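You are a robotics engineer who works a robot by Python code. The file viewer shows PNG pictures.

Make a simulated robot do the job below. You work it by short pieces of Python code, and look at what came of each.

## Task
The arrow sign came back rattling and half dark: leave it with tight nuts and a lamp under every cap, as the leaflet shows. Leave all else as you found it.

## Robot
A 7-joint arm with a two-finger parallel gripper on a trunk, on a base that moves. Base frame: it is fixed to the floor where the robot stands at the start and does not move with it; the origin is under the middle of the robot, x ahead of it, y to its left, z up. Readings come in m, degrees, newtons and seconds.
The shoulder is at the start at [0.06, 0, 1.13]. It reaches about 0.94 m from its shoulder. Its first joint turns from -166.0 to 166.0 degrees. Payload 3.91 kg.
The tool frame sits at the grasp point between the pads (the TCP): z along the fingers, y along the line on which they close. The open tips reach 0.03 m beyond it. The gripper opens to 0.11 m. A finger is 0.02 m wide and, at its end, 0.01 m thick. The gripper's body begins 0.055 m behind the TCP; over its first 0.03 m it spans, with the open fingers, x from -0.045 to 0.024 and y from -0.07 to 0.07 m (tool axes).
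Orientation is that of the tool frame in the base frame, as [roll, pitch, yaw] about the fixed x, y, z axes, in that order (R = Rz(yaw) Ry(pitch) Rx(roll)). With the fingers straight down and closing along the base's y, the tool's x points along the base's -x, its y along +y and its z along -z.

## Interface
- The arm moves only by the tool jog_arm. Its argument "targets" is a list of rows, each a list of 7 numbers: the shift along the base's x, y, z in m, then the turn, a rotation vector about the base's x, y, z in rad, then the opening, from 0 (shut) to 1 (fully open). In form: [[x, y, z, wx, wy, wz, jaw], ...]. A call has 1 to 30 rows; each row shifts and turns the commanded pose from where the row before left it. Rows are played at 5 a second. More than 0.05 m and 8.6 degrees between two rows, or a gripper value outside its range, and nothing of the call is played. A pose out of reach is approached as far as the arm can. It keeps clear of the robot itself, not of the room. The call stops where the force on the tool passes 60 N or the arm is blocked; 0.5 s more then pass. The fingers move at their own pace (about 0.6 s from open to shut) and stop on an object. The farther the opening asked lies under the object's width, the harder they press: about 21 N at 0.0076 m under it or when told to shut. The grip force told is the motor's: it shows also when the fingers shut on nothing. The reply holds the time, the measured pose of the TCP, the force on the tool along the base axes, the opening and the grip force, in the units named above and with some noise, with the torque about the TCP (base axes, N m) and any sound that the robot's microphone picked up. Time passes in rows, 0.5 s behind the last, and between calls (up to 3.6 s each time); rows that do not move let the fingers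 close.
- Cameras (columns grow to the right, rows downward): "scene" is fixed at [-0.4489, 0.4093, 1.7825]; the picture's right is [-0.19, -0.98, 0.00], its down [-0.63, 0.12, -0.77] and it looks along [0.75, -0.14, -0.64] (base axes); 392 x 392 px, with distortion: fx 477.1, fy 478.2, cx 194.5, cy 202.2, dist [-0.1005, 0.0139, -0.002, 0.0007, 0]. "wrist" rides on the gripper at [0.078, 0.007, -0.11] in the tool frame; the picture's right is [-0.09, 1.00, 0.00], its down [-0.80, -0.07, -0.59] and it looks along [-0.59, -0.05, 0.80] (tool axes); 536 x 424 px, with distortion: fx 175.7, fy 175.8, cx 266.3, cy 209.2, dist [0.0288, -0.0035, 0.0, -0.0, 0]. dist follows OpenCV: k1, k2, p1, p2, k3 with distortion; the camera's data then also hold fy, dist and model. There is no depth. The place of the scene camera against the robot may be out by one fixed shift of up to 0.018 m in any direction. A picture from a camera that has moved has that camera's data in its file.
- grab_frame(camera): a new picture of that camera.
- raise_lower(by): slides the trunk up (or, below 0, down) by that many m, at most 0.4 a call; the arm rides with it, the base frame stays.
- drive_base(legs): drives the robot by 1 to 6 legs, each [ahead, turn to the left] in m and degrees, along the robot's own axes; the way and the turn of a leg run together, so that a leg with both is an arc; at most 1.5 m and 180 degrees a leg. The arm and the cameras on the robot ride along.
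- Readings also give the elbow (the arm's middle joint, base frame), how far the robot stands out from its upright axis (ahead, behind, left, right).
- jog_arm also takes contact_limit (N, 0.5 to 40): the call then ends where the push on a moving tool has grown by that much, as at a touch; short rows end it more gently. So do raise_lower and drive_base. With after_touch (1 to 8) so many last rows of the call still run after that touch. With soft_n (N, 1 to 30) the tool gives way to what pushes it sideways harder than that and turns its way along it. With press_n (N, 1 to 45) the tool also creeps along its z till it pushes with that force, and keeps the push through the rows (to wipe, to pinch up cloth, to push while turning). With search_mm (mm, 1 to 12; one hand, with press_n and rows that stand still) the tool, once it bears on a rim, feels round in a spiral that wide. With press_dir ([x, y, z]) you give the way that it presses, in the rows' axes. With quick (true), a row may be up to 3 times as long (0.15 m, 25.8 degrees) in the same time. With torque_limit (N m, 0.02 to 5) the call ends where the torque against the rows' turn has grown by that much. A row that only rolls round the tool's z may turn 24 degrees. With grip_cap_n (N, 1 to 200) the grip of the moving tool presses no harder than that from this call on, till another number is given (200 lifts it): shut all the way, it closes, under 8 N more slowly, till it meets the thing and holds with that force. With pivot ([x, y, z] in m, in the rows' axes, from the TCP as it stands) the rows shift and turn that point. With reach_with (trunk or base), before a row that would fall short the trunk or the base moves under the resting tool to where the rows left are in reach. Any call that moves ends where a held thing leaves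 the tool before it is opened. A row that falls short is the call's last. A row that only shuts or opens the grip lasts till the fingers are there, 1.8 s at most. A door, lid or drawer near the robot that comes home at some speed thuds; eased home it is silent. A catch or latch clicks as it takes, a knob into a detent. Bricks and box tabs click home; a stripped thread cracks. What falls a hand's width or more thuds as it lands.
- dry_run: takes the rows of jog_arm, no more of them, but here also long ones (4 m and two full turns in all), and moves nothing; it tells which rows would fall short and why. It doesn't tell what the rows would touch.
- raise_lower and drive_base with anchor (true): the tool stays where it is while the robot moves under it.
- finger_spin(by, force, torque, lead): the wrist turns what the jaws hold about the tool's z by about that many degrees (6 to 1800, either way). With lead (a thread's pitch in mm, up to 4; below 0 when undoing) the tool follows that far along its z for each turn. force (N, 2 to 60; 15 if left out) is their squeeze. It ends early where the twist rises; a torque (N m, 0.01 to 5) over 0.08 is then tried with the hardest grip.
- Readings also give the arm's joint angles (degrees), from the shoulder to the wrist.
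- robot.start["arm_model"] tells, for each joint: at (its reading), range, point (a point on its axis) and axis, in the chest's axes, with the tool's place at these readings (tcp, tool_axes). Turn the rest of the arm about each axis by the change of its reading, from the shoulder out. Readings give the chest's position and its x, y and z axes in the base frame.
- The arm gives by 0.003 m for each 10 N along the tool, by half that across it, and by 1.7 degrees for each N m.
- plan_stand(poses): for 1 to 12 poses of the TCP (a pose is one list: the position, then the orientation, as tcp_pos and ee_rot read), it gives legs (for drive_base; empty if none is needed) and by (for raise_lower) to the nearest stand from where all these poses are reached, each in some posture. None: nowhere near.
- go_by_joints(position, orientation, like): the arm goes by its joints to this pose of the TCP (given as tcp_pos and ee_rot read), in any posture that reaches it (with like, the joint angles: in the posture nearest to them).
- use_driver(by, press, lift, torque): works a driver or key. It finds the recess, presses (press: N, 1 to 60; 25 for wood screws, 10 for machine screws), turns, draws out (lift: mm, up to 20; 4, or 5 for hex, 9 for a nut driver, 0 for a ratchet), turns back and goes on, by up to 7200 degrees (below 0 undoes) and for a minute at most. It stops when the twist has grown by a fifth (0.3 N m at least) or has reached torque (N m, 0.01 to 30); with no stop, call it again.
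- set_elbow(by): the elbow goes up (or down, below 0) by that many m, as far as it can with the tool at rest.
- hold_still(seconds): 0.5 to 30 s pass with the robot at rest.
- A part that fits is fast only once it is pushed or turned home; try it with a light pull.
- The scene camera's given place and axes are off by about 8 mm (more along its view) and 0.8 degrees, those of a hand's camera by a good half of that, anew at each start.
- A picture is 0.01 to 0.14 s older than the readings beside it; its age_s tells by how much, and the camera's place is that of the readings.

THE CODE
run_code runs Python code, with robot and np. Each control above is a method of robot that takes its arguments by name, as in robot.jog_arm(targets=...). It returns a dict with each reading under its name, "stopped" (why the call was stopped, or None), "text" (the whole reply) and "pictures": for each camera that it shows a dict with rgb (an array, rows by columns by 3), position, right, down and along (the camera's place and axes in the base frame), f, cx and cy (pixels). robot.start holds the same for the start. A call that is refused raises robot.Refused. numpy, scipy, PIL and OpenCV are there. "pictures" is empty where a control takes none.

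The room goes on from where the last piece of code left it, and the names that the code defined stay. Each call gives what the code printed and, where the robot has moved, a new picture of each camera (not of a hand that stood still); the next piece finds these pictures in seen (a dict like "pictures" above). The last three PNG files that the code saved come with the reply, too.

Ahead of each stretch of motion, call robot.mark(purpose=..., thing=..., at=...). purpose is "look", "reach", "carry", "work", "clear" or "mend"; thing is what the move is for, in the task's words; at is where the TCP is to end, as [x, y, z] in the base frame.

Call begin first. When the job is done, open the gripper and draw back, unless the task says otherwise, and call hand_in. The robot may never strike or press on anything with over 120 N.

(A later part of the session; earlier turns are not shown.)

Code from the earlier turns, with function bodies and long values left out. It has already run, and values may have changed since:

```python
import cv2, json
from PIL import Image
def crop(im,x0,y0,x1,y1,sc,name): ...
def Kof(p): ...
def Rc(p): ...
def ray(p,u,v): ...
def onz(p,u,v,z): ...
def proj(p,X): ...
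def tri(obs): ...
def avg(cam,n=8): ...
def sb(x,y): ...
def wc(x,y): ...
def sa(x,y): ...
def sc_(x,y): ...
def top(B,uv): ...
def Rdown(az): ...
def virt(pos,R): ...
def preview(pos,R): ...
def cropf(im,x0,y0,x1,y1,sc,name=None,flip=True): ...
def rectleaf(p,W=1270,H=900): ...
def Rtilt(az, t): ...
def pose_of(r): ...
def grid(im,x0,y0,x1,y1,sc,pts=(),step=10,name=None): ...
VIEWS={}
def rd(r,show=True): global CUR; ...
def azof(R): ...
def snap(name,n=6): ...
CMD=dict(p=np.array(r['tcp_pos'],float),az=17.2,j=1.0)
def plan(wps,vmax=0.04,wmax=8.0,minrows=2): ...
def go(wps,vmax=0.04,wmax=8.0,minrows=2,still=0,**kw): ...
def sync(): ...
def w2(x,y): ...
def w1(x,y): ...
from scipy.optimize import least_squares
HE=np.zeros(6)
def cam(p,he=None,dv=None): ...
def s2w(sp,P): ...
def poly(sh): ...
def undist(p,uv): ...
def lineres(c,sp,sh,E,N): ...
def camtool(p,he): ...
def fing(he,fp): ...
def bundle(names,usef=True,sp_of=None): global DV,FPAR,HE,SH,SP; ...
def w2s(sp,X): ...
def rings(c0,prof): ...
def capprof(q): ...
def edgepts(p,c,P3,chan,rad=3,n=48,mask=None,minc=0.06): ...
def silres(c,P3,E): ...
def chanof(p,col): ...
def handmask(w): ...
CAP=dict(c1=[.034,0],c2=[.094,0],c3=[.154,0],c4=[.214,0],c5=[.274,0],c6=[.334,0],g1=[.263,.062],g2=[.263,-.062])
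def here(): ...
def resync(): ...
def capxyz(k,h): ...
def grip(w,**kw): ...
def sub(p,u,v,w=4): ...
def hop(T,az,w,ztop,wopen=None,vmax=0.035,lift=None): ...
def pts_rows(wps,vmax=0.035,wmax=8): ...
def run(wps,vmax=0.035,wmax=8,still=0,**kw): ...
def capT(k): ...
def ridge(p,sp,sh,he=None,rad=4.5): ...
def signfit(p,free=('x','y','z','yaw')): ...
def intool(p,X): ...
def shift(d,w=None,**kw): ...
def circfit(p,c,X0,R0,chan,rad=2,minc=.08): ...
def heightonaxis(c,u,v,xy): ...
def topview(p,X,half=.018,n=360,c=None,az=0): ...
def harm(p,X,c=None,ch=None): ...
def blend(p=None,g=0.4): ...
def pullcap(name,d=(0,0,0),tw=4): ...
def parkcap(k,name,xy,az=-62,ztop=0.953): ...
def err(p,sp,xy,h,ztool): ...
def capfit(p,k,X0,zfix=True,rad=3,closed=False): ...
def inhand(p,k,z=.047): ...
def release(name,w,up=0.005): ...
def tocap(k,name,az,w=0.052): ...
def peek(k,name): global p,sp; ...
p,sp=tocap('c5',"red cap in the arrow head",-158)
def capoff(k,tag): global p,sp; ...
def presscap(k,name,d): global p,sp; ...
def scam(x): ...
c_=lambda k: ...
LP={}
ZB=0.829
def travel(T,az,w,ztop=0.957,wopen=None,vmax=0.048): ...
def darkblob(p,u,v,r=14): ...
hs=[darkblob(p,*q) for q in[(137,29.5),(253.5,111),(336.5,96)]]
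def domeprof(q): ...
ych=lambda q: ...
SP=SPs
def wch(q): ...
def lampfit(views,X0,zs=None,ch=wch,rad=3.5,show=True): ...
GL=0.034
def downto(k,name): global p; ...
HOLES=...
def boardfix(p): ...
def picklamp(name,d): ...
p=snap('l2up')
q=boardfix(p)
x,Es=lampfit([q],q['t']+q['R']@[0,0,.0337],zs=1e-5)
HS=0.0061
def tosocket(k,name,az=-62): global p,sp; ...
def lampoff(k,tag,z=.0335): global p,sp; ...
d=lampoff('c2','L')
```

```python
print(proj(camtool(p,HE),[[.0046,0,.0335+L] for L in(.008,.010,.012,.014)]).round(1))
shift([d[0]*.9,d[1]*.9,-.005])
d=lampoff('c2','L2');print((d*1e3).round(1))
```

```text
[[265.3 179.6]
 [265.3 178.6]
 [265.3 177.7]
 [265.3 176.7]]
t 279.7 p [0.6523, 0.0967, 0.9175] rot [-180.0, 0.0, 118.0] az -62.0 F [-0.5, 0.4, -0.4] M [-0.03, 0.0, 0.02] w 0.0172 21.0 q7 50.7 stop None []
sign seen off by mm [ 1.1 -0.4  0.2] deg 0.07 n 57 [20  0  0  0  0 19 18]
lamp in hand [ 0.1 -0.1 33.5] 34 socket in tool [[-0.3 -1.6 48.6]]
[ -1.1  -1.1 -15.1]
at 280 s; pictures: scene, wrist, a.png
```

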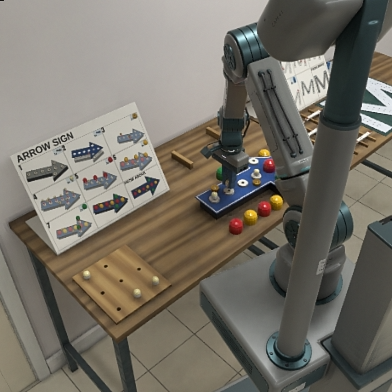

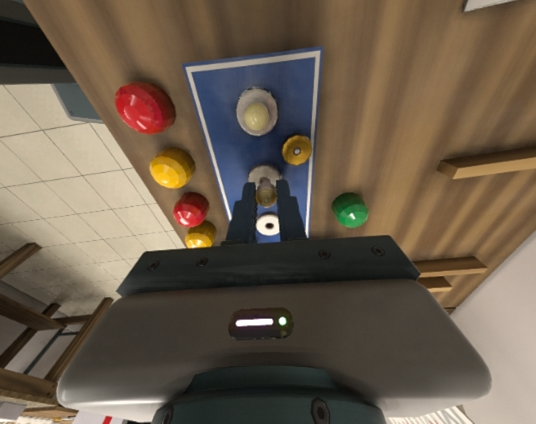

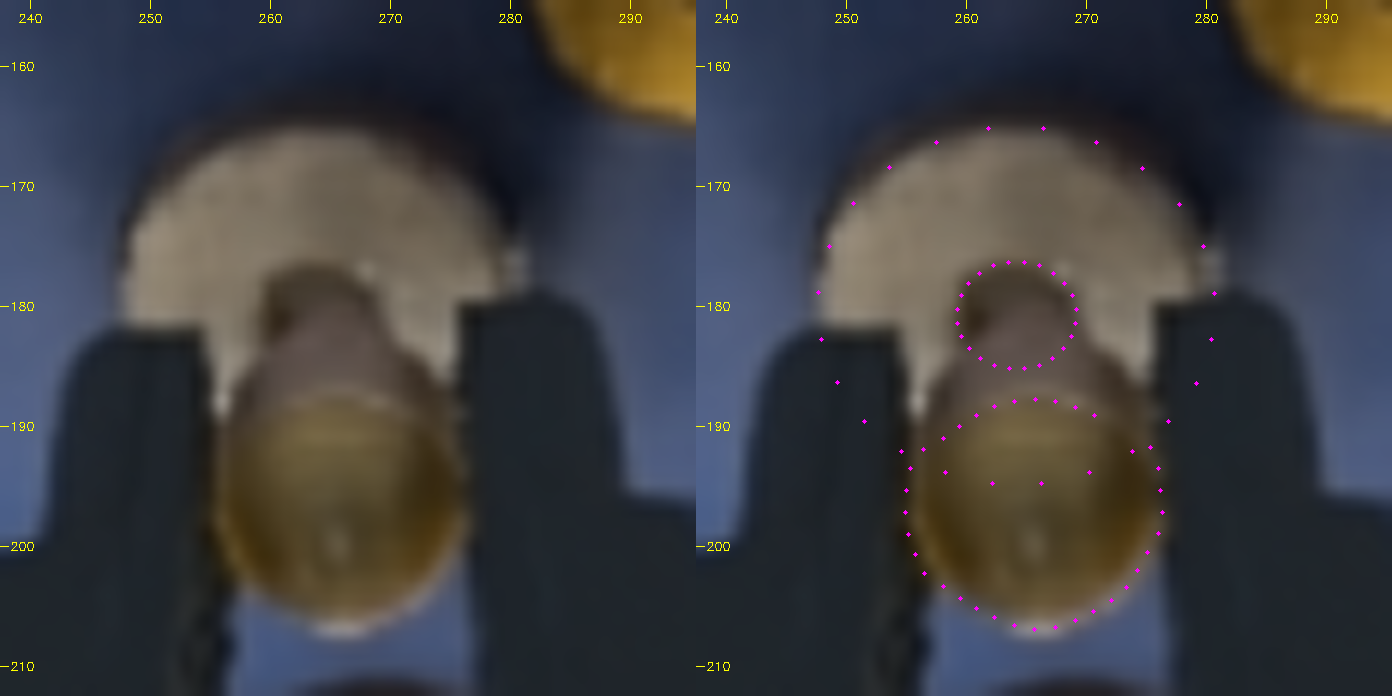

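```python
robot.mark(purpose="work",thing="first spare lamp",at=(CMD['p']+d).tolist())
rows=[[float(d[0]*.7),float(d[1]*.7),-.002,0,0,0,0]]+[[0,0,-.002,0,0,0,0]]*8
r=rd(robot.jog_arm(targets=rows,contact_limit=6))
CMD['p']=CMD['p']+np.sum([q[:3] for q in rows],0)
if r['stopped']: CMD['p'][2]=r['tcp_pos'][2]
d=lampoff('c2','L3');print((d*1e3).round(1))
```

```text
t 281.4 p [0.6515, 0.0973, 0.9074] rot [-180.0, 0.1, 118.0] az -62.0 F [0.0, -2.7, 1.8] M [-0.11, 0.02, 0.0] w 0.0172 20.5 q7 50.5 stop stopped in row 6: the force on the tool changed by as much as was asked; the commanded pose now lies on the row's line, as far along as the tool got ["stopped in row 6: the force on the tool changed by as much as was asked; the commanded pose now lies on the row's line, as far along as the tool got"]
sign seen off by mm [ 1.5 -1.3 -0.2] deg 0.06 n 55 [19  0  0  0  0 18 18]
lamp in hand [ 0.1 -0.2 33.5] 36 socket in tool [[-0.7 -0.4 40.5]]
[ 0.2 -0.8 -7. ]
at 281 s; pictures: scene, wrist, a.png
```

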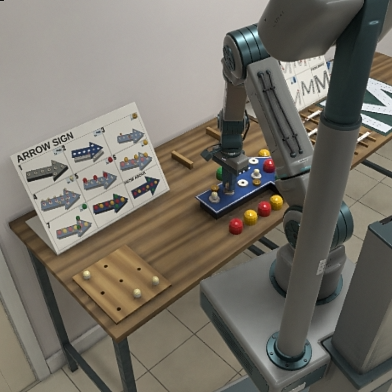

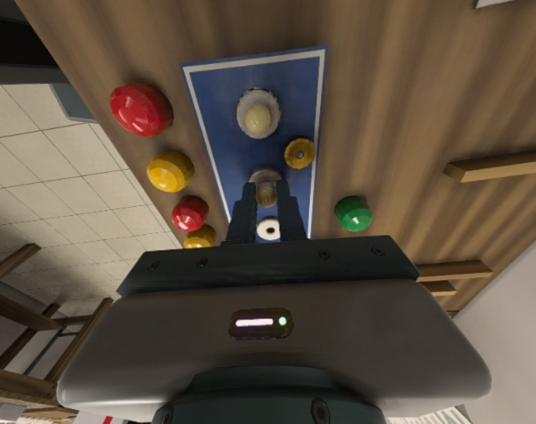

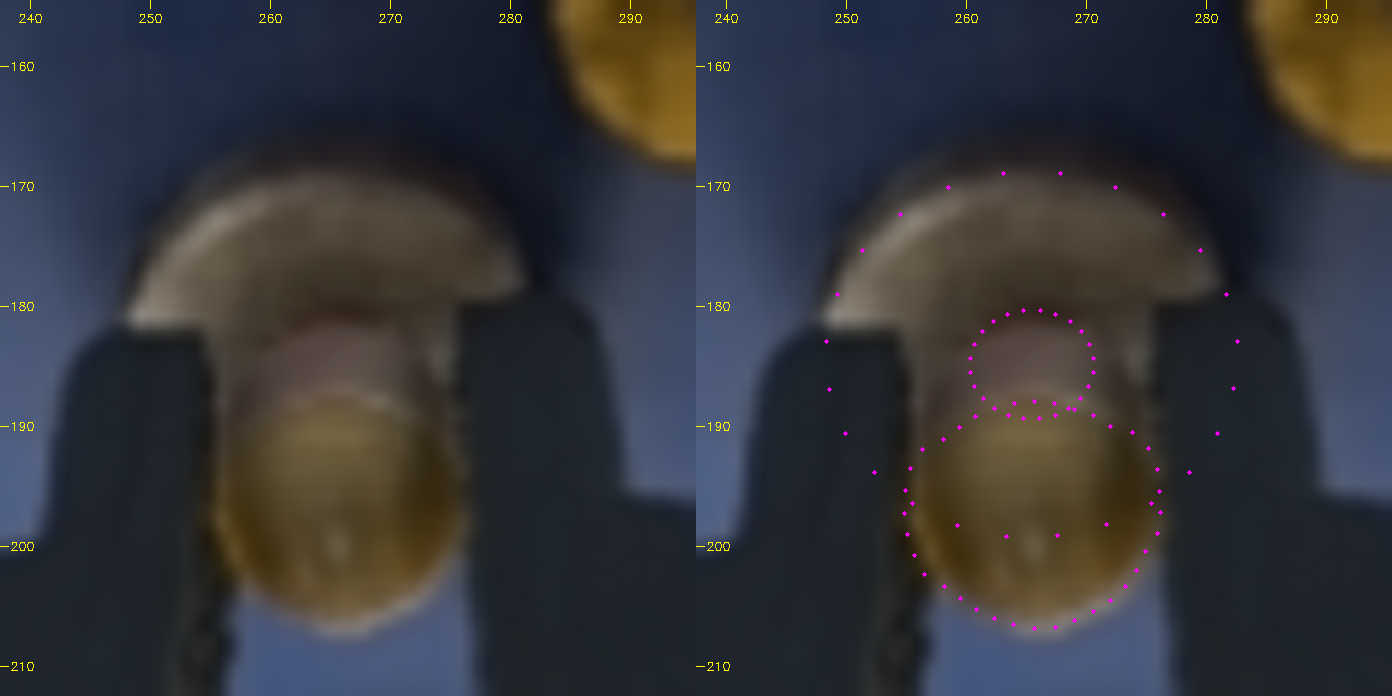

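```python
rows=[[0.0001,-0.0009,-.0005,0,0,0,0]]+[[0,0,-.0015,0,0,0,0]]*7
r=rd(robot.jog_arm(targets=rows,contact_limit=12))
CMD['p']=CMD['p']+np.sum([q[:3] for q in rows],0)
if r['stopped']: CMD['p'][2]=r['tcp_pos'][2]
d=lampoff('c2','L4');print((d*1e3).round(1))
```

```text
t 283.4 p [0.6516, 0.0949, 0.9009] rot [180.0, 0.1, 117.9] az -62.1 F [1.0, -4.2, 4.1] M [-0.1, -0.01, -0.03] w 0.0172 20.6 q7 49.9 stop None ['heard: snap']
sign seen off by mm [-0.1 -0.2  0.7] deg 0.02 n 56 [19  0  0  0  0 19 18]
lamp in hand [-0.  -0.3 33.5] 33 socket in tool [[ 0.9  0.2 31.9]]
[-0.   1.   1.6]
at 283 s; pictures: scene, wrist, a.png
```

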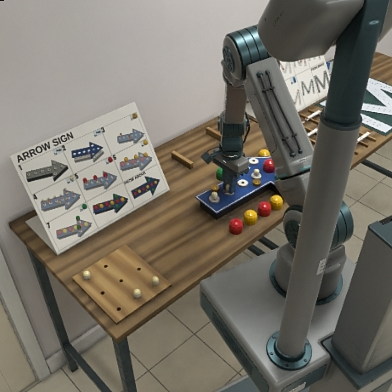

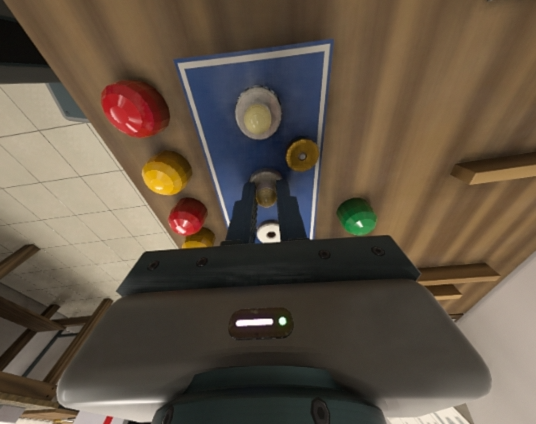

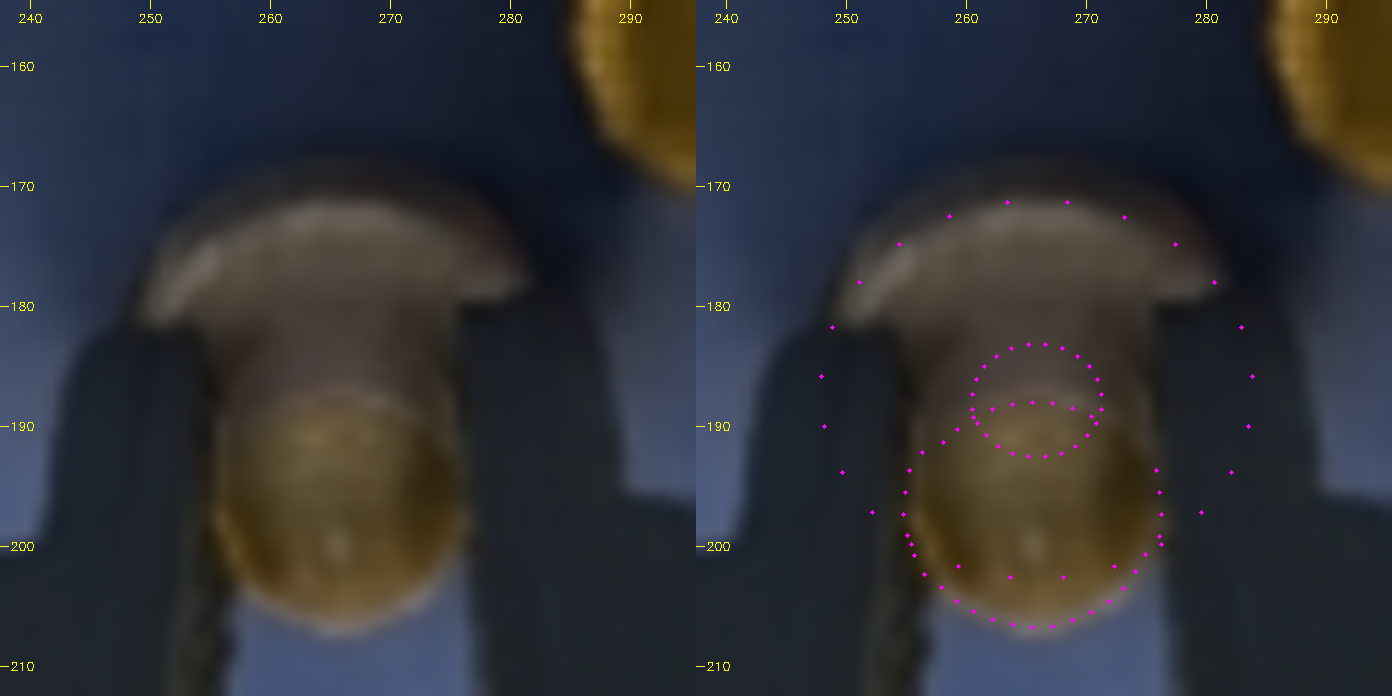

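```python
SP[:2]=SP[:2]+(sp[:2]-SP[:2])*.5
ZL=0.8308
def tolamp(k,name):
    global p
    T=np.array([*LP[k][:2],0.895])
    robot.mark(purpose="reach",thing=name,at=[*T[:2],ZL+GL])
    travel(T,-62,0.032,ztop=0.945)
    p=boardfix(snap(k+'h'));x,Es=lampfit([p],[*LP[k][:2],ZL],zs=1e-5);d=x+[0,0,GL]-p['t'];print((d*1e3).round(1));blend(VIEWS[k+'h'])
    u,v=proj(cam(p),x+[0,0,.016])[0].astype(int);a=grid(p['rgb'],u-25,v-25,u+25,v+25,12,Es[0][:,:2])
    if np.hypot(*d[:2])>.008: Image.fromarray(a).save('a.png');return None
    LP[k]=x;p0=CMD['p'].copy();run([(p0+d*[1,1,.55],None,None),(p0+d*[1,1,.9],None,None),(p0+d,None,0.028)])
    p=boardfix(snap(k+'g'));x,Es=lampfit([p],[*x[:2],ZL],zs=1e-5);print('lamp in tool',intool(p,x),intool(p,LP[k]));blend(VIEWS[k+'g'])
    Image.fromarray(np.hstack([a,grid(p['rgb'],235,165,300,215,12,Es[0][:,:2])])).save('a.png')
    return (x+LP[k])/2+[0,0,GL]-p['t']
release("first spare lamp",0.028,up=.001)
d=tolamp('l3',"second spare lamp");print(d)
```

```text
t 284.1 p [0.6524, 0.0983, 0.9003] rot [-179.6, -0.1, 118.5] az -61.5 F [0.4, 0.2, 2.1] M [-0.01, -0.02, -0.01] w 0.0282 0.1 q7 49.7 stop None []
t 286.9 p [0.3638, 0.3644, 0.8916] rot [-179.8, -0.1, 118.2] az -61.8 F [-0.1, -1.2, 0.9] M [0.0, 0.02, -0.03] w 0.0321 0.1 q7 97.2 stop None []
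boardfix mm [ 0.8 -2.2  1.3] 2 [-0.4  0.7  0.4 -0.3]
[0.3657 0.3659 0.8308] [29] 0.42
[  0.6   1.7 -29.2]
t 287.7 p [0.3648, 0.3684, 0.8638] rot [-179.8, -0.1, 118.2] az -61.8 F [-0.1, -0.1, 1.0] M [-0.02, -0.02, 0.0] w 0.0283 0.0 q7 95.1 stop None []
boardfix mm [ 0.3 -1.  -0. ] 2 [-0.  -0.1  0.   0.2]
[0.3654 0.3654 0.8308] [15] 0.37
lamp in tool [[-0.9 -1.1 35.3]] [[-0.6 -0.6 35.3]]
[-0.0005702  -0.0010332  -0.00131144]
at 288 s; pictures: scene, wrist, a.png
```

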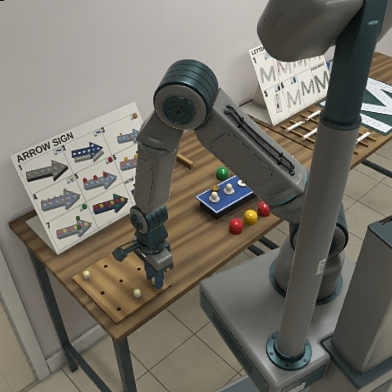

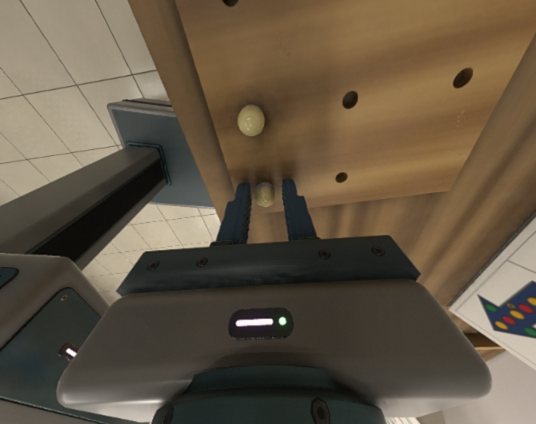

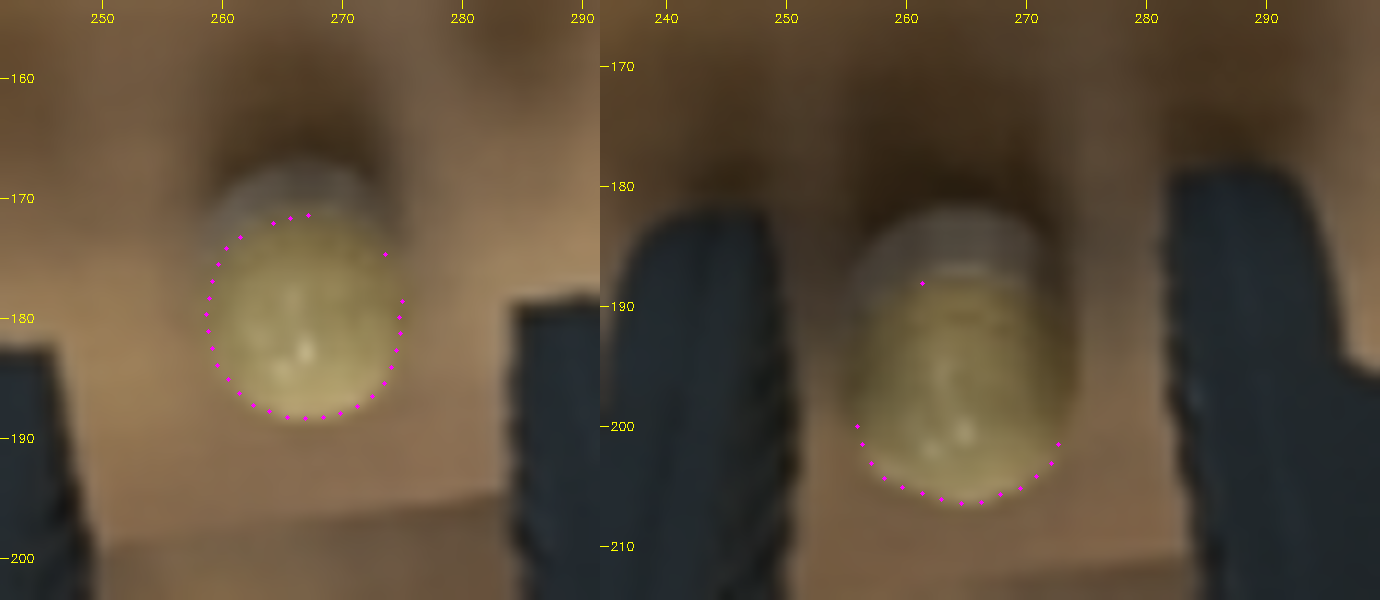

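```python
def tosocket(k,name,az=-62):
    T=s2w(SP,[*CAP[k],HS+.034+.015])[0]
    robot.mark(purpose="carry",thing=name,at=(T-[0,0,.015]).tolist())
    travel(T,az,None)
r=picklamp("second spare lamp",d*.8)
if not r['stopped'] and r['grip_width']>.015:
    tosocket('c3',"second spare lamp")
    d=lampoff('c3','L',z=.034);print((d*1e3).round(1))
```

```text
t 289.8 p [0.3638, 0.3654, 0.8776] rot [-179.8, -0.1, 118.2] az -61.8 F [-0.2, -0.1, 0.2] M [0.0, 0.0, 0.01] w 0.017 21.4 q7 95.8 stop None []
t 292.8 p [0.679, 0.043, 0.9173] rot [-179.8, -0.1, 118.2] az -61.8 F [-0.2, 0.2, -0.6] M [-0.03, -0.02, -0.01] w 0.017 21.1 q7 43.1 stop None []
sign seen off by mm [ 0.6 -0.4  0.3] deg -0.14 n 68 [27  5  0  0 10 26  0]
lamp in hand [-0.2 -0.1 34. ] 36 socket in tool [[-0.   0.4 49. ]]
[  0.3   0.4 -15. ]
at 293 s; pictures: scene, wrist, a.png
```

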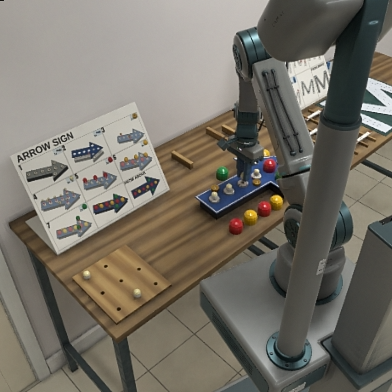

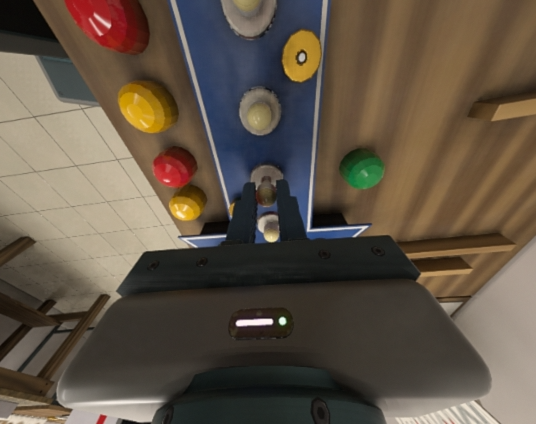

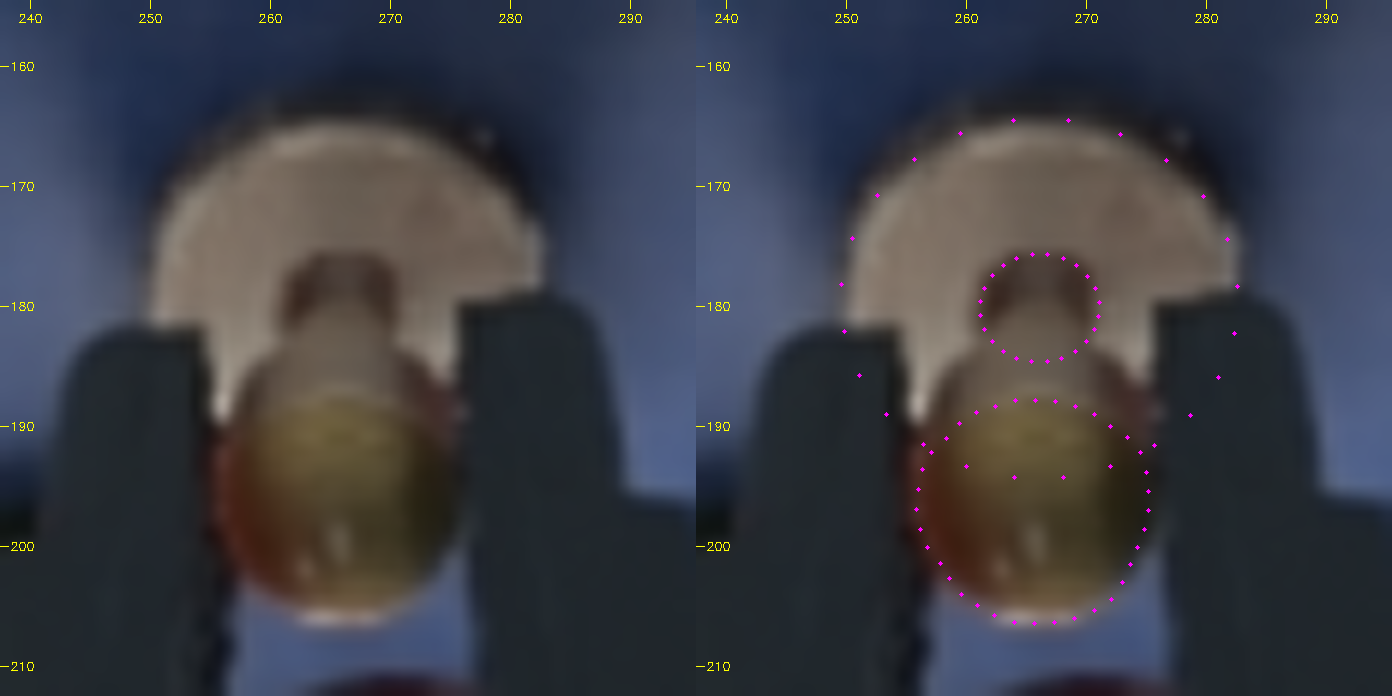

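```python
def pushlamp(k,name,d,z=.034):
    robot.mark(purpose="work",thing=name,at=(CMD['p']+d).tolist())
    tot=-d[2]+.0045;n=int(np.ceil((tot-.002)/.002))
    rows=[[float(d[0]*.8),float(d[1]*.8),-.002,0,0,0,0]]+[[0,0,-float(tot-.002)/n,0,0,0,0]]*n
    r=rd(robot.jog_arm(targets=rows,contact_limit=13))
    CMD['p']=CMD['p']+np.sum([q[:3] for q in rows],0)
    if r['stopped']: CMD['p'][2]=r['tcp_pos'][2]
    d=lampoff(k,'Lin',z);print((d*1e3).round(1));return r,d
r,d=pushlamp('c3',"second spare lamp",d)
```

```text
t 295.2 p [0.6796, 0.0422, 0.9028] rot [-179.9, -0.2, 118.2] az -61.8 F [0.8, 2.1, 10.2] M [0.06, 0.02, -0.02] w 0.017 20.7 q7 42.3 stop None ['heard: snap']
sign seen off by mm [1.4 0.7 0.6] deg -0.05 n 49 [25  0  0  0  0 24  0]
lamp in hand [-0.2 -0.1 34. ] 36 socket in tool [[ 0.4  0.  34.1]]
[-0.2  0.6 -0.1]
at 295 s; pictures: scene, wrist, a.png
```

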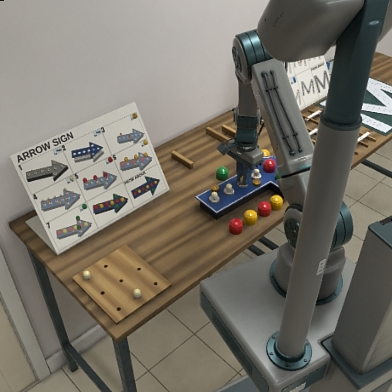

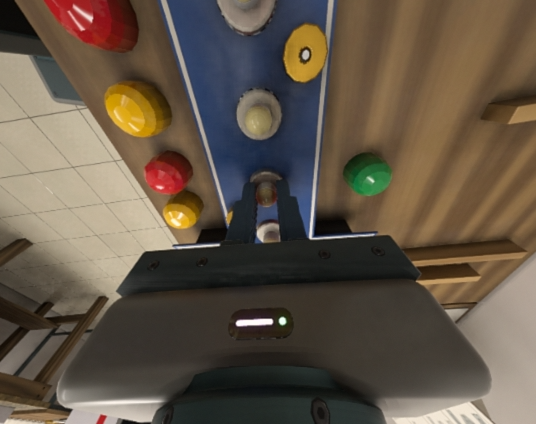

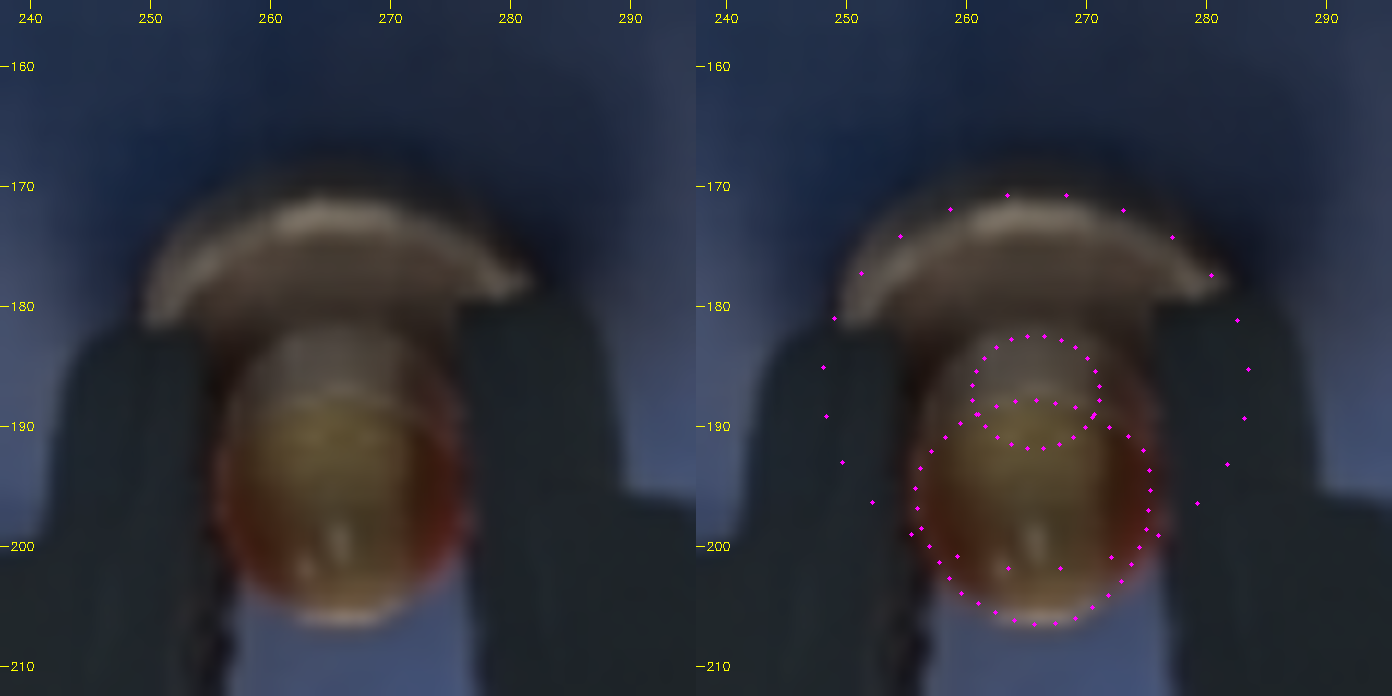

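```python
SP[:2]=SP[:2]+(sp[:2]-SP[:2])*.5
release("second spare lamp",0.028,up=.0045)
T=s2w(SP,[*CAP['c4'],HS+.035])[0]
robot.mark(purpose="mend",thing="lamp in the fourth socket",at=T.tolist())
wp=hop(T,-62,0.028,0.934);wp.insert(-1,(T+[0,0,.008],None,None));run(wp)
d=lampoff('c4','Lchk',z=.035);print((d*1e3).round(1))
X=s2w(sp,[*CAP['c4'],HS])[0];x,Es=lampfit([p],X,zs=1e-5,ch=ych);print('lamp vs socket',((x-X)@p['R']*1e3).round(1))
```

```text
t 296.0 p [0.6803, 0.0428, 0.9041] rot [-179.9, -0.2, 118.2] az -61.8 F [-0.2, -0.1, 1.1] M [0.0, 0.0, -0.01] w 0.0278 0.1 q7 42.3 stop None []
t 297.4 p [0.7101, -0.0111, 0.9022] rot [-179.9, -0.2, 118.2] az -61.8 F [0.7, -0.5, -0.4] M [-0.01, 0.01, 0.03] w 0.0278 0.1 q7 37.8 stop None []
sign seen off by mm [-0.1 -0.1  0.1] deg -0.02 n 91 [22 13  8 12 13 23  0]
lamp in hand [ 1.3 -1.2 35. ] 33 socket in tool [[ 1.5 -1.3 34.6]]
[-0.1  0.2  0.4]
[ 0.7084 -0.0099  0.8699] [33] 0.41
lamp vs socket [ 0.   0.1 -0. ]
at 297 s; pictures: scene, wrist, a.png
```

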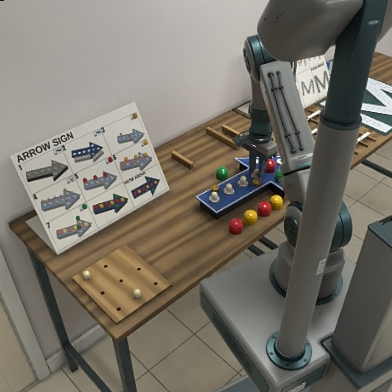

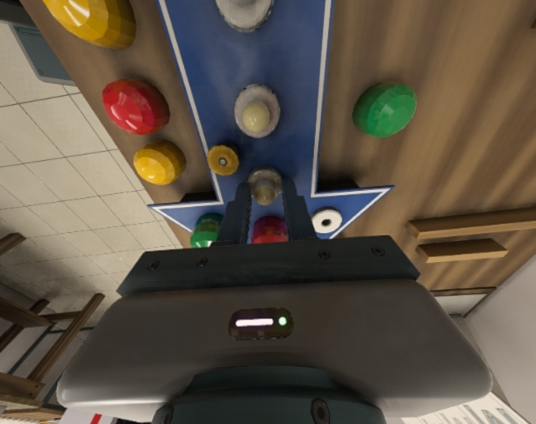

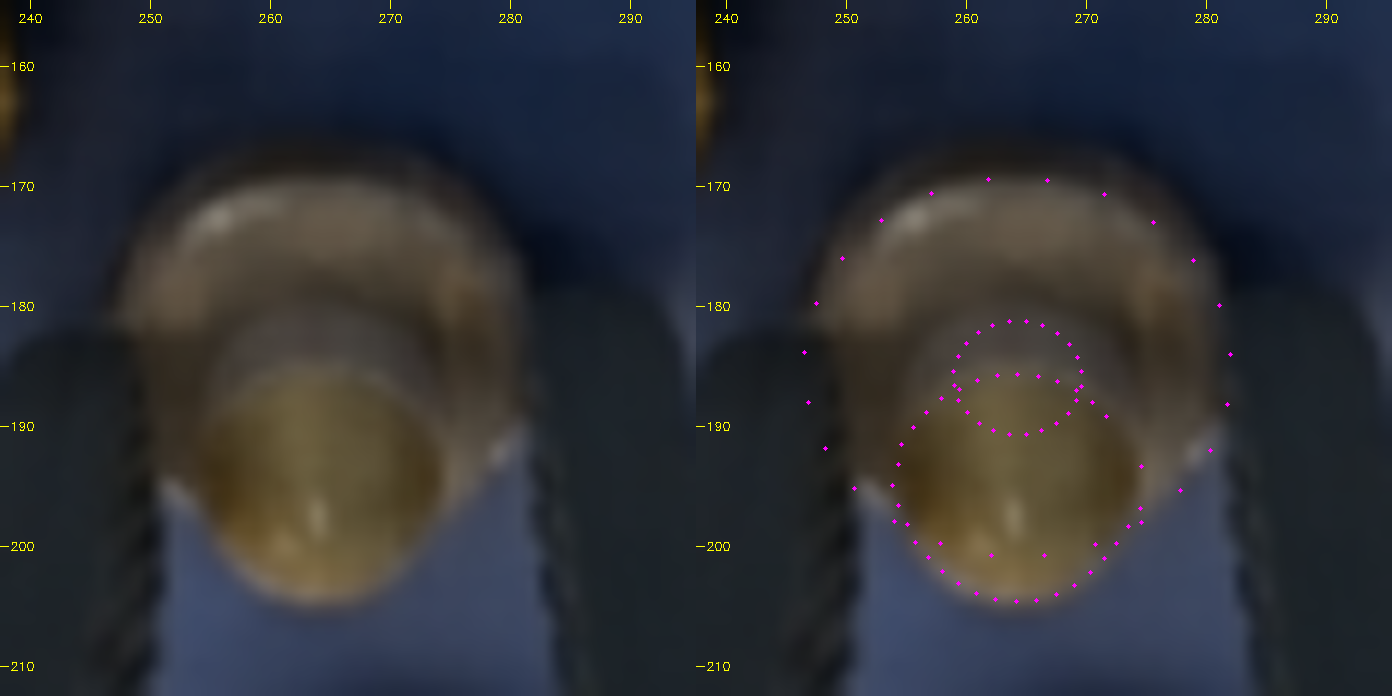

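```python
d=p['R']@np.array([.0011,-.0011,0])
robot.mark(purpose="mend",thing="lamp in the fourth socket",at=(CMD['p']+d).tolist())
rows=[[*map(float,d),0,0,0,0.024/.11]]+[[0,0,0,0,0,0,0]]*3+[[0,0,-.0015,0,0,0,0]]*3
r=rd(robot.jog_arm(targets=rows,contact_limit=13));CMD['j']=0.
CMD['p']=CMD['p']+np.sum([q[:3] for q in rows],0)
if r['stopped']: CMD['p'][2]=r['tcp_pos'][2]
d=lampoff('c4','Lchk2',z=.0346)
```

```text
t 299.3 p [0.7066, -0.0105, 0.9017] rot [179.8, -0.3, 118.2] az -61.8 F [0.6, 0.6, 9.7] M [0.0, 0.0, 0.01] w 0.0171 21.2 q7 37.8 stop None ['heard: snap']
sign seen off by mm [-0.6 -0.8 -0.2] deg -0.01 n 96 [23 14  8 12 14 25  0]
lamp in hand [-0.6 -0.  34.6] 31 socket in tool [[-0.6  0.1 34.3]]
at 299 s; pictures: scene, wrist, a.png
```

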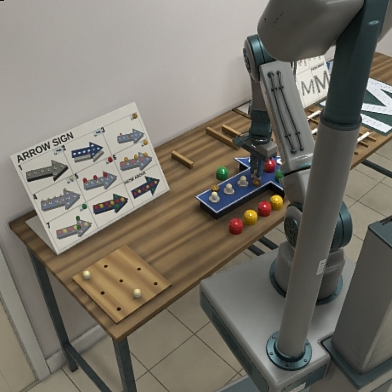

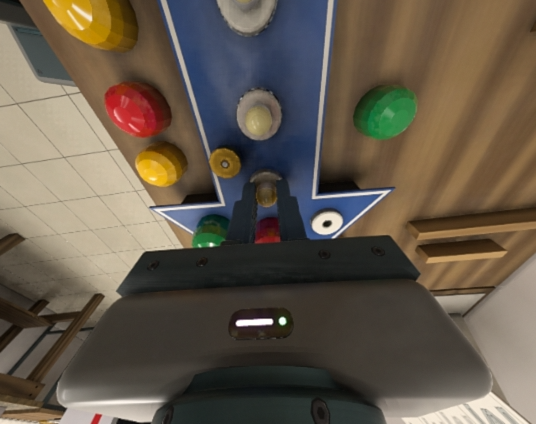

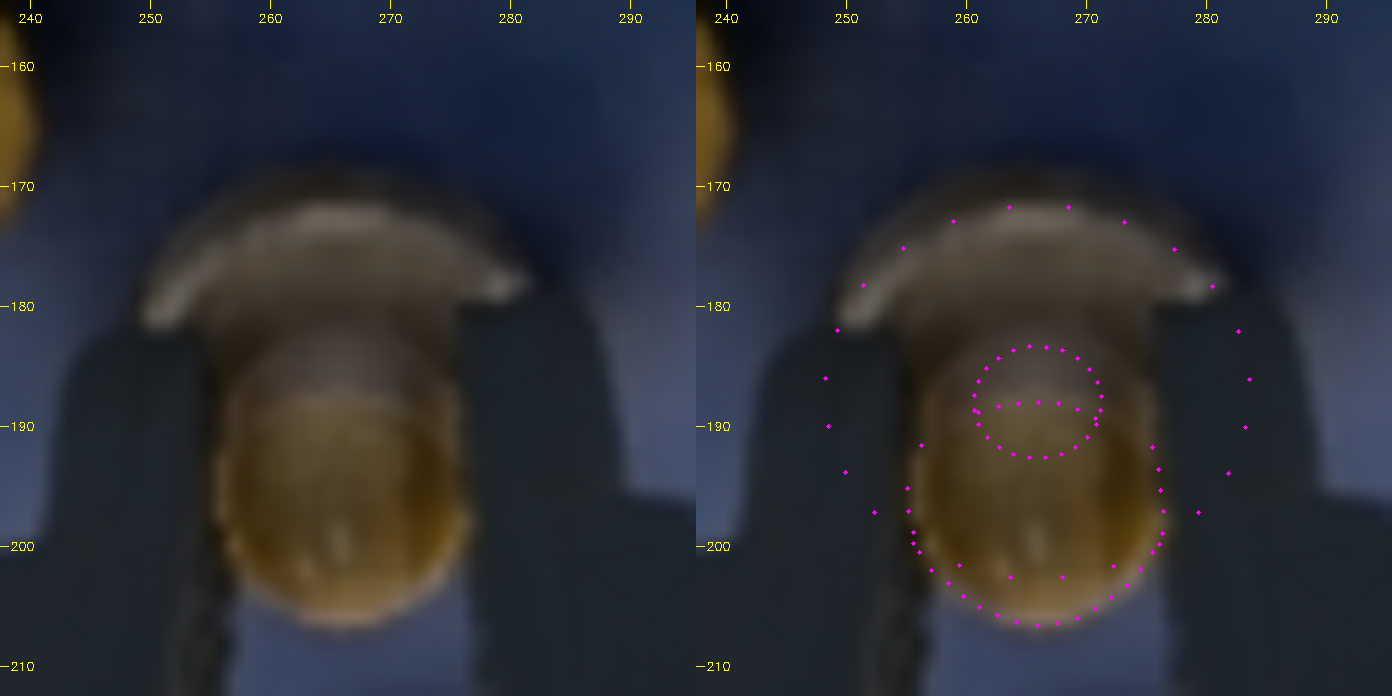

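```python
SP[:2]=SP[:2]+(sp[:2]-SP[:2])*.5
release("lamp in the fourth socket",0.028,up=.003)
d=tolamp('l4',"third spare lamp");print(d)
```

```text
t 300.0 p [0.707, -0.0091, 0.9022] rot [179.8, -0.3, 118.2] az -61.8 F [-0.2, 0.7, 0.5] M [0.01, -0.03, 0.0] w 0.028 0.1 q7 37.7 stop None []
t 303.5 p [0.3327, 0.4159, 0.8936] rot [-180.0, 0.0, 118.0] az -62.0 F [0.1, -0.4, -0.7] M [-0.02, -0.01, -0.03] w 0.0317 0.0 q7 104.7 stop None []
boardfix mm [ 0.2 -1.5  0.5] 4 [-0.8 -0.6  0.1 -1.1  0.7 -0.3 -0.   1.9]
[0.3334 0.4166 0.8308] [36] 0.51
[ -1.3   1.2 -31.8]
t 304.7 p [0.3326, 0.4191, 0.864] rot [-179.7, -0.1, 118.2] az -61.8 F [0.3, 1.2, 0.0] M [0.01, 0.0, -0.03] w 0.028 0.2 q7 102.6 stop None []
boardfix mm [ 1.  -1.5 -0.7] 4 [-0.7 -0.   0.4 -1.6  1.  -1.1 -0.4  2.3]
[0.3337 0.4169 0.8308] [17] 0.55
lamp in tool [[-0.3 -0.2 35.2]] [[-0.4 -0.7 35.2]]
[-0.00031854 -0.0006539  -0.00118073]
at 305 s; pictures: scene, wrist, a.png
```

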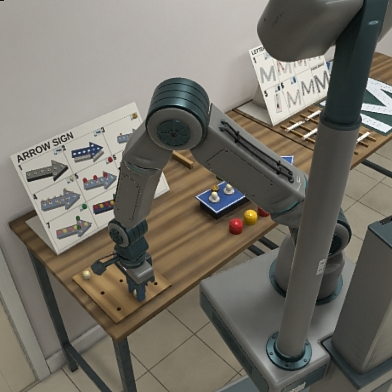

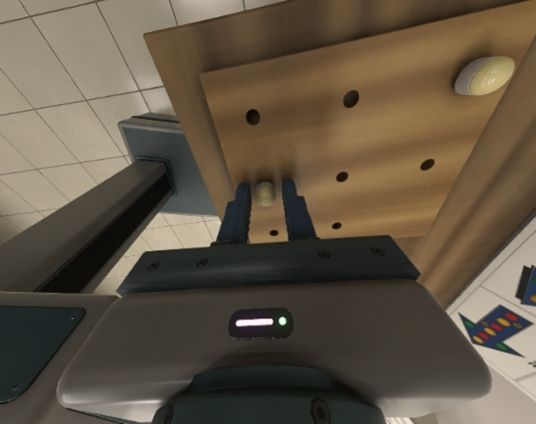

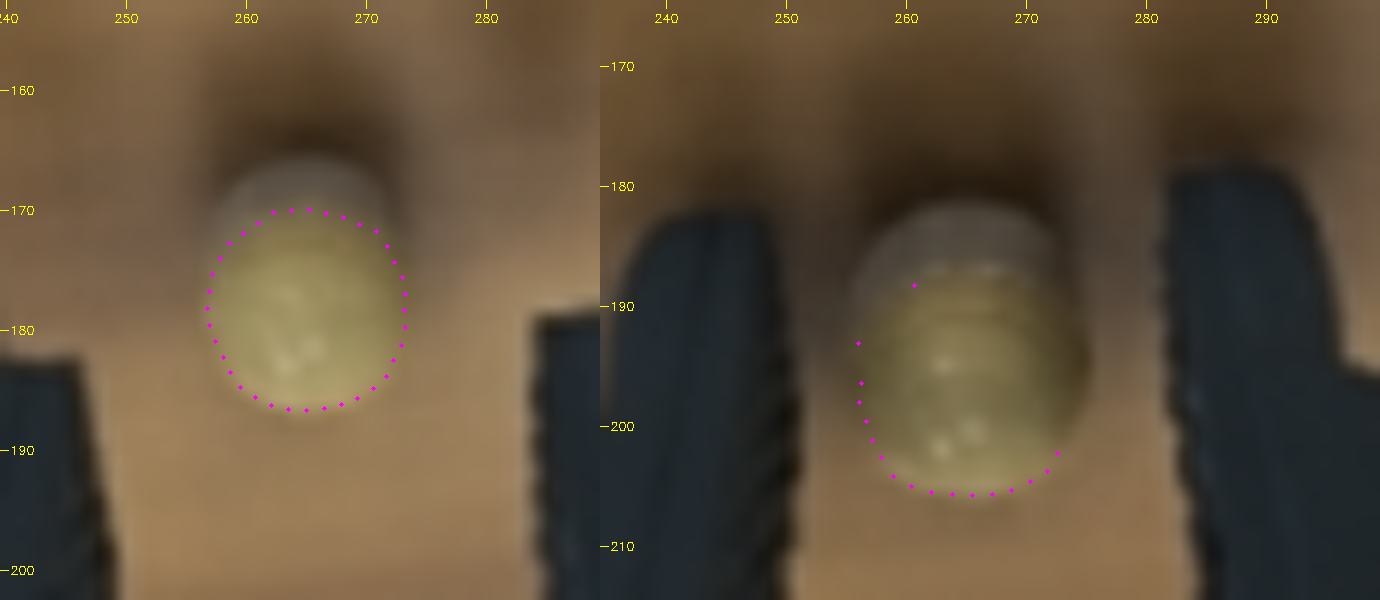

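```python
q=boardfix(VIEWS['l4g']);x,Es=lampfit([q,boardfix(VIEWS['l4h'])],[0.4185,0.539,ZL],zs=1e-5,rad=8);LP['l1']=x
r=picklamp("third spare lamp",d*.8)
if not r['stopped'] and r['grip_width']>.015:
    tosocket('g1',"third spare lamp")
    d=lampoff('g1','L',z=.034);print((d*1e3).round(1))
```

```text
boardfix mm [ 1.  -1.5 -0.7] 4 [-0.7 -0.   0.4 -1.6  1.  -1.1 -0.4  2.3]
boardfix mm [ 0.2 -1.5  0.5] 4 [-0.8 -0.6  0.1 -1.1  0.7 -0.3 -0.   1.9]
[0.4209 0.5414 0.8308] [34, 35] 0.66
t 306.8 p [0.3306, 0.4174, 0.8768] rot [-179.8, -0.1, 118.2] az -61.8 F [0.4, -0.5, 0.4] M [0.01, -0.02, 0.02] w 0.0171 21.8 q7 103.5 stop None []
t 310.6 p [0.7864, -0.025, 0.9137] rot [-179.7, -0.1, 118.2] az -61.8 F [-0.5, -0.1, -0.7] M [-0.01, -0.02, 0.0] w 0.0171 20.6 q7 40.0 stop None []
sign seen off by mm [ 1.9 -0.6 -0.5] deg 0.03 n 92 [12 14 19 17 14 16  0]
lamp in hand [-0.8 -0.1 34. ] 34 socket in tool [[-0.9  0.2 45.3]]
[  0.3   0.1 -11.3]
at 311 s; pictures: scene, wrist, a.png
```

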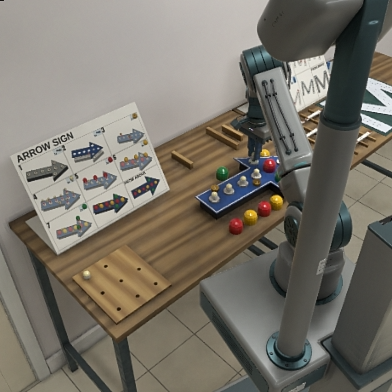

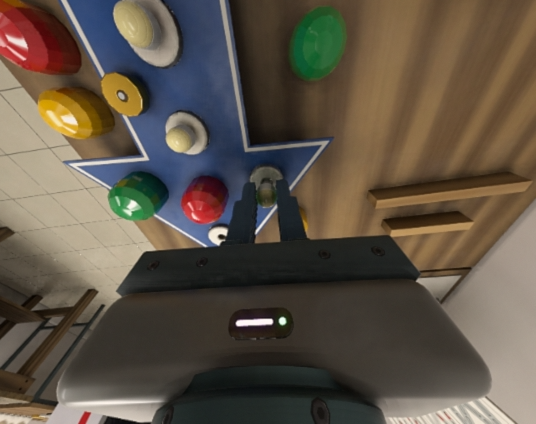

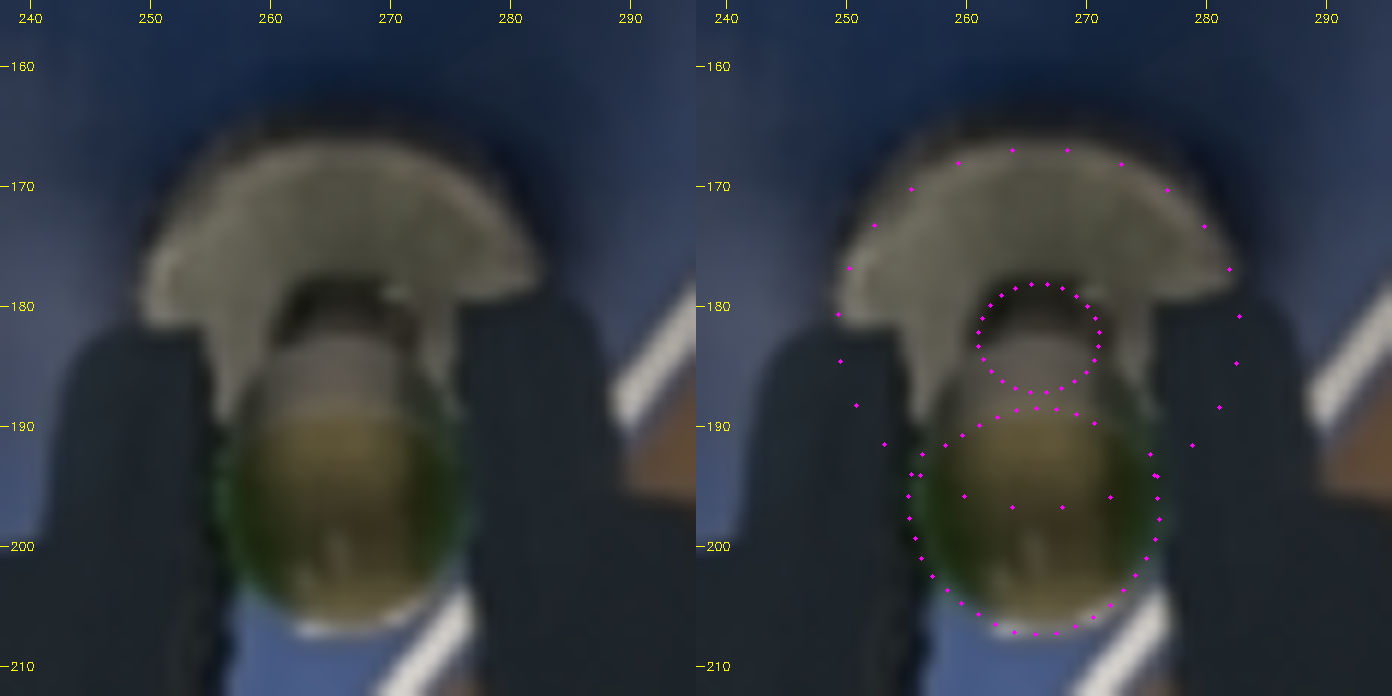

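```python
r,d=pushlamp('g1',"third spare lamp",d)
```

```text
t 312.5 p [0.7864, -0.0248, 0.9022] rot [-179.7, -0.2, 118.2] az -61.8 F [-3.6, 3.5, 4.2] M [0.09, 0.04, -0.02] w 0.0171 20.8 q7 39.7 stop None ['heard: snap']
sign seen off by mm [ 1.3 -0.4 -0.1] deg -0.06 n 88 [12 14 16 16 14 16  0]
lamp in hand [-1.  0. 34.] 34 socket in tool [[-1.7 -0.1 34.5]]
[ 0.2 -0.6 -0.5]
at 313 s; pictures: scene, wrist, a.png
```

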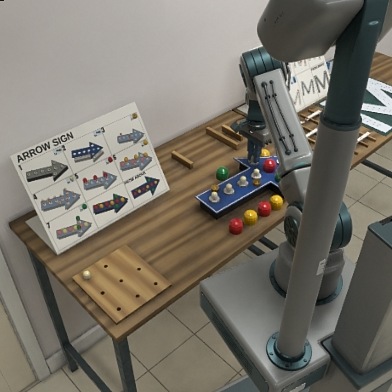

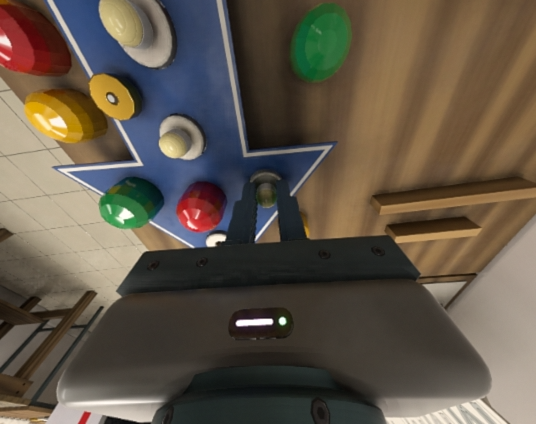

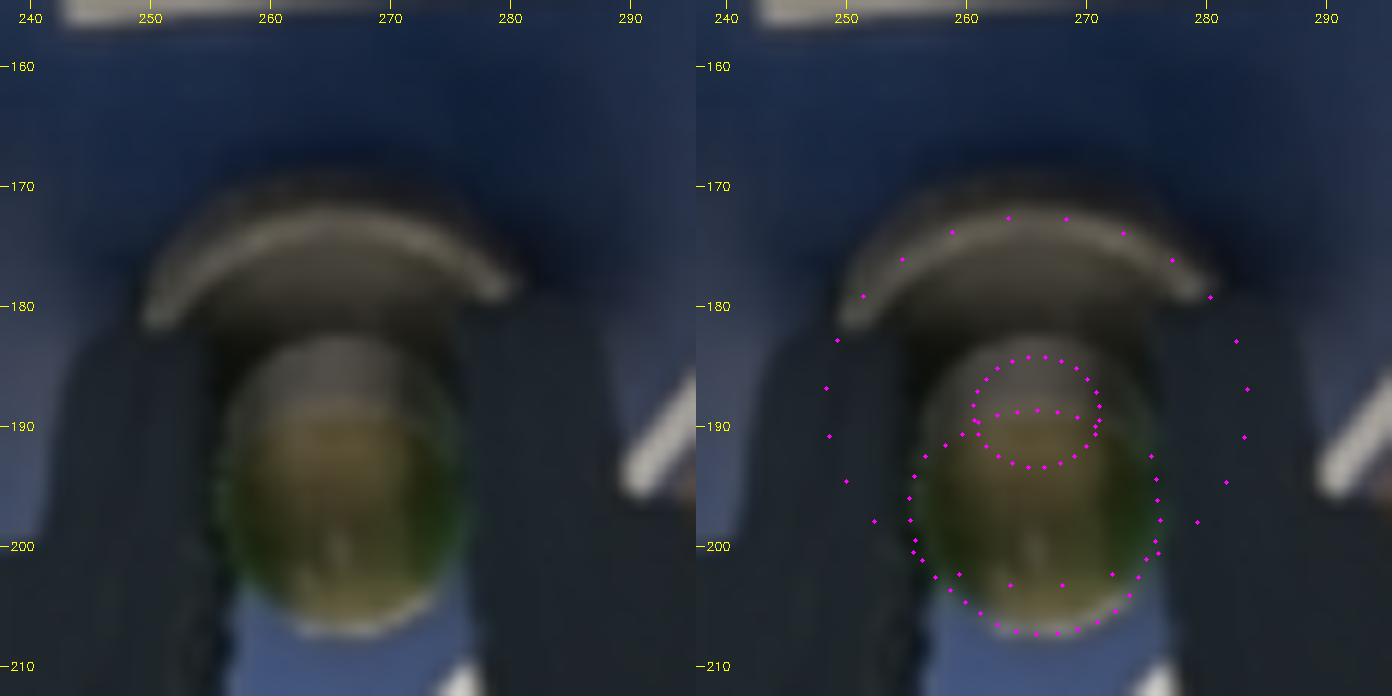

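```python
SP[:2]=SP[:2]+(sp[:2]-SP[:2])*.5
release("third spare lamp",0.028,up=.001)
d=tolamp('l1',"last spare lamp");print(d)
```

```text
t 313.2 p [0.7872, -0.0272, 0.9019] rot [-179.9, -0.3, 118.1] az -61.9 F [-0.2, -0.1, -0.2] M [0.02, 0.0, 0.02] w 0.028 0.1 q7 39.6 stop None []
t 317.1 p [0.4188, 0.541, 0.8935] rot [-179.8, -0.2, 118.0] az -62.0 F [-0.7, -0.2, -0.8] M [-0.02, -0.03, -0.02] w 0.032 0.0 q7 108.6 stop None []
boardfix mm [ -3.4 -11.1 -10.9] 3 [ -3.6  -7.8 -21.6  20.   20.6  -9.5]
[0.4141 0.5382 0.8308] [14] 1.16
[ -2.3   7.1 -18.8]
t 318.2 p [0.4163, 0.5502, 0.8752] rot [-179.8, -0.2, 118.0] az -62.0 F [0.0, 0.3, -0.6] M [-0.01, 0.01, 0.0] w 0.0281 0.1 q7 108.9 stop None []
boardfix mm [1.4 0.7 1.1] 2 [-1.  -0.6  1.3  0.7]
[0.4159 0.5391 0.8308] [6] 2.42
lamp in tool [[-7.3 -6.6 46. ]] [[-7.1 -8.6 46. ]]
[-0.0035362  -0.00981729 -0.0120293 ]
at 318 s; pictures: scene, wrist, a.png
```

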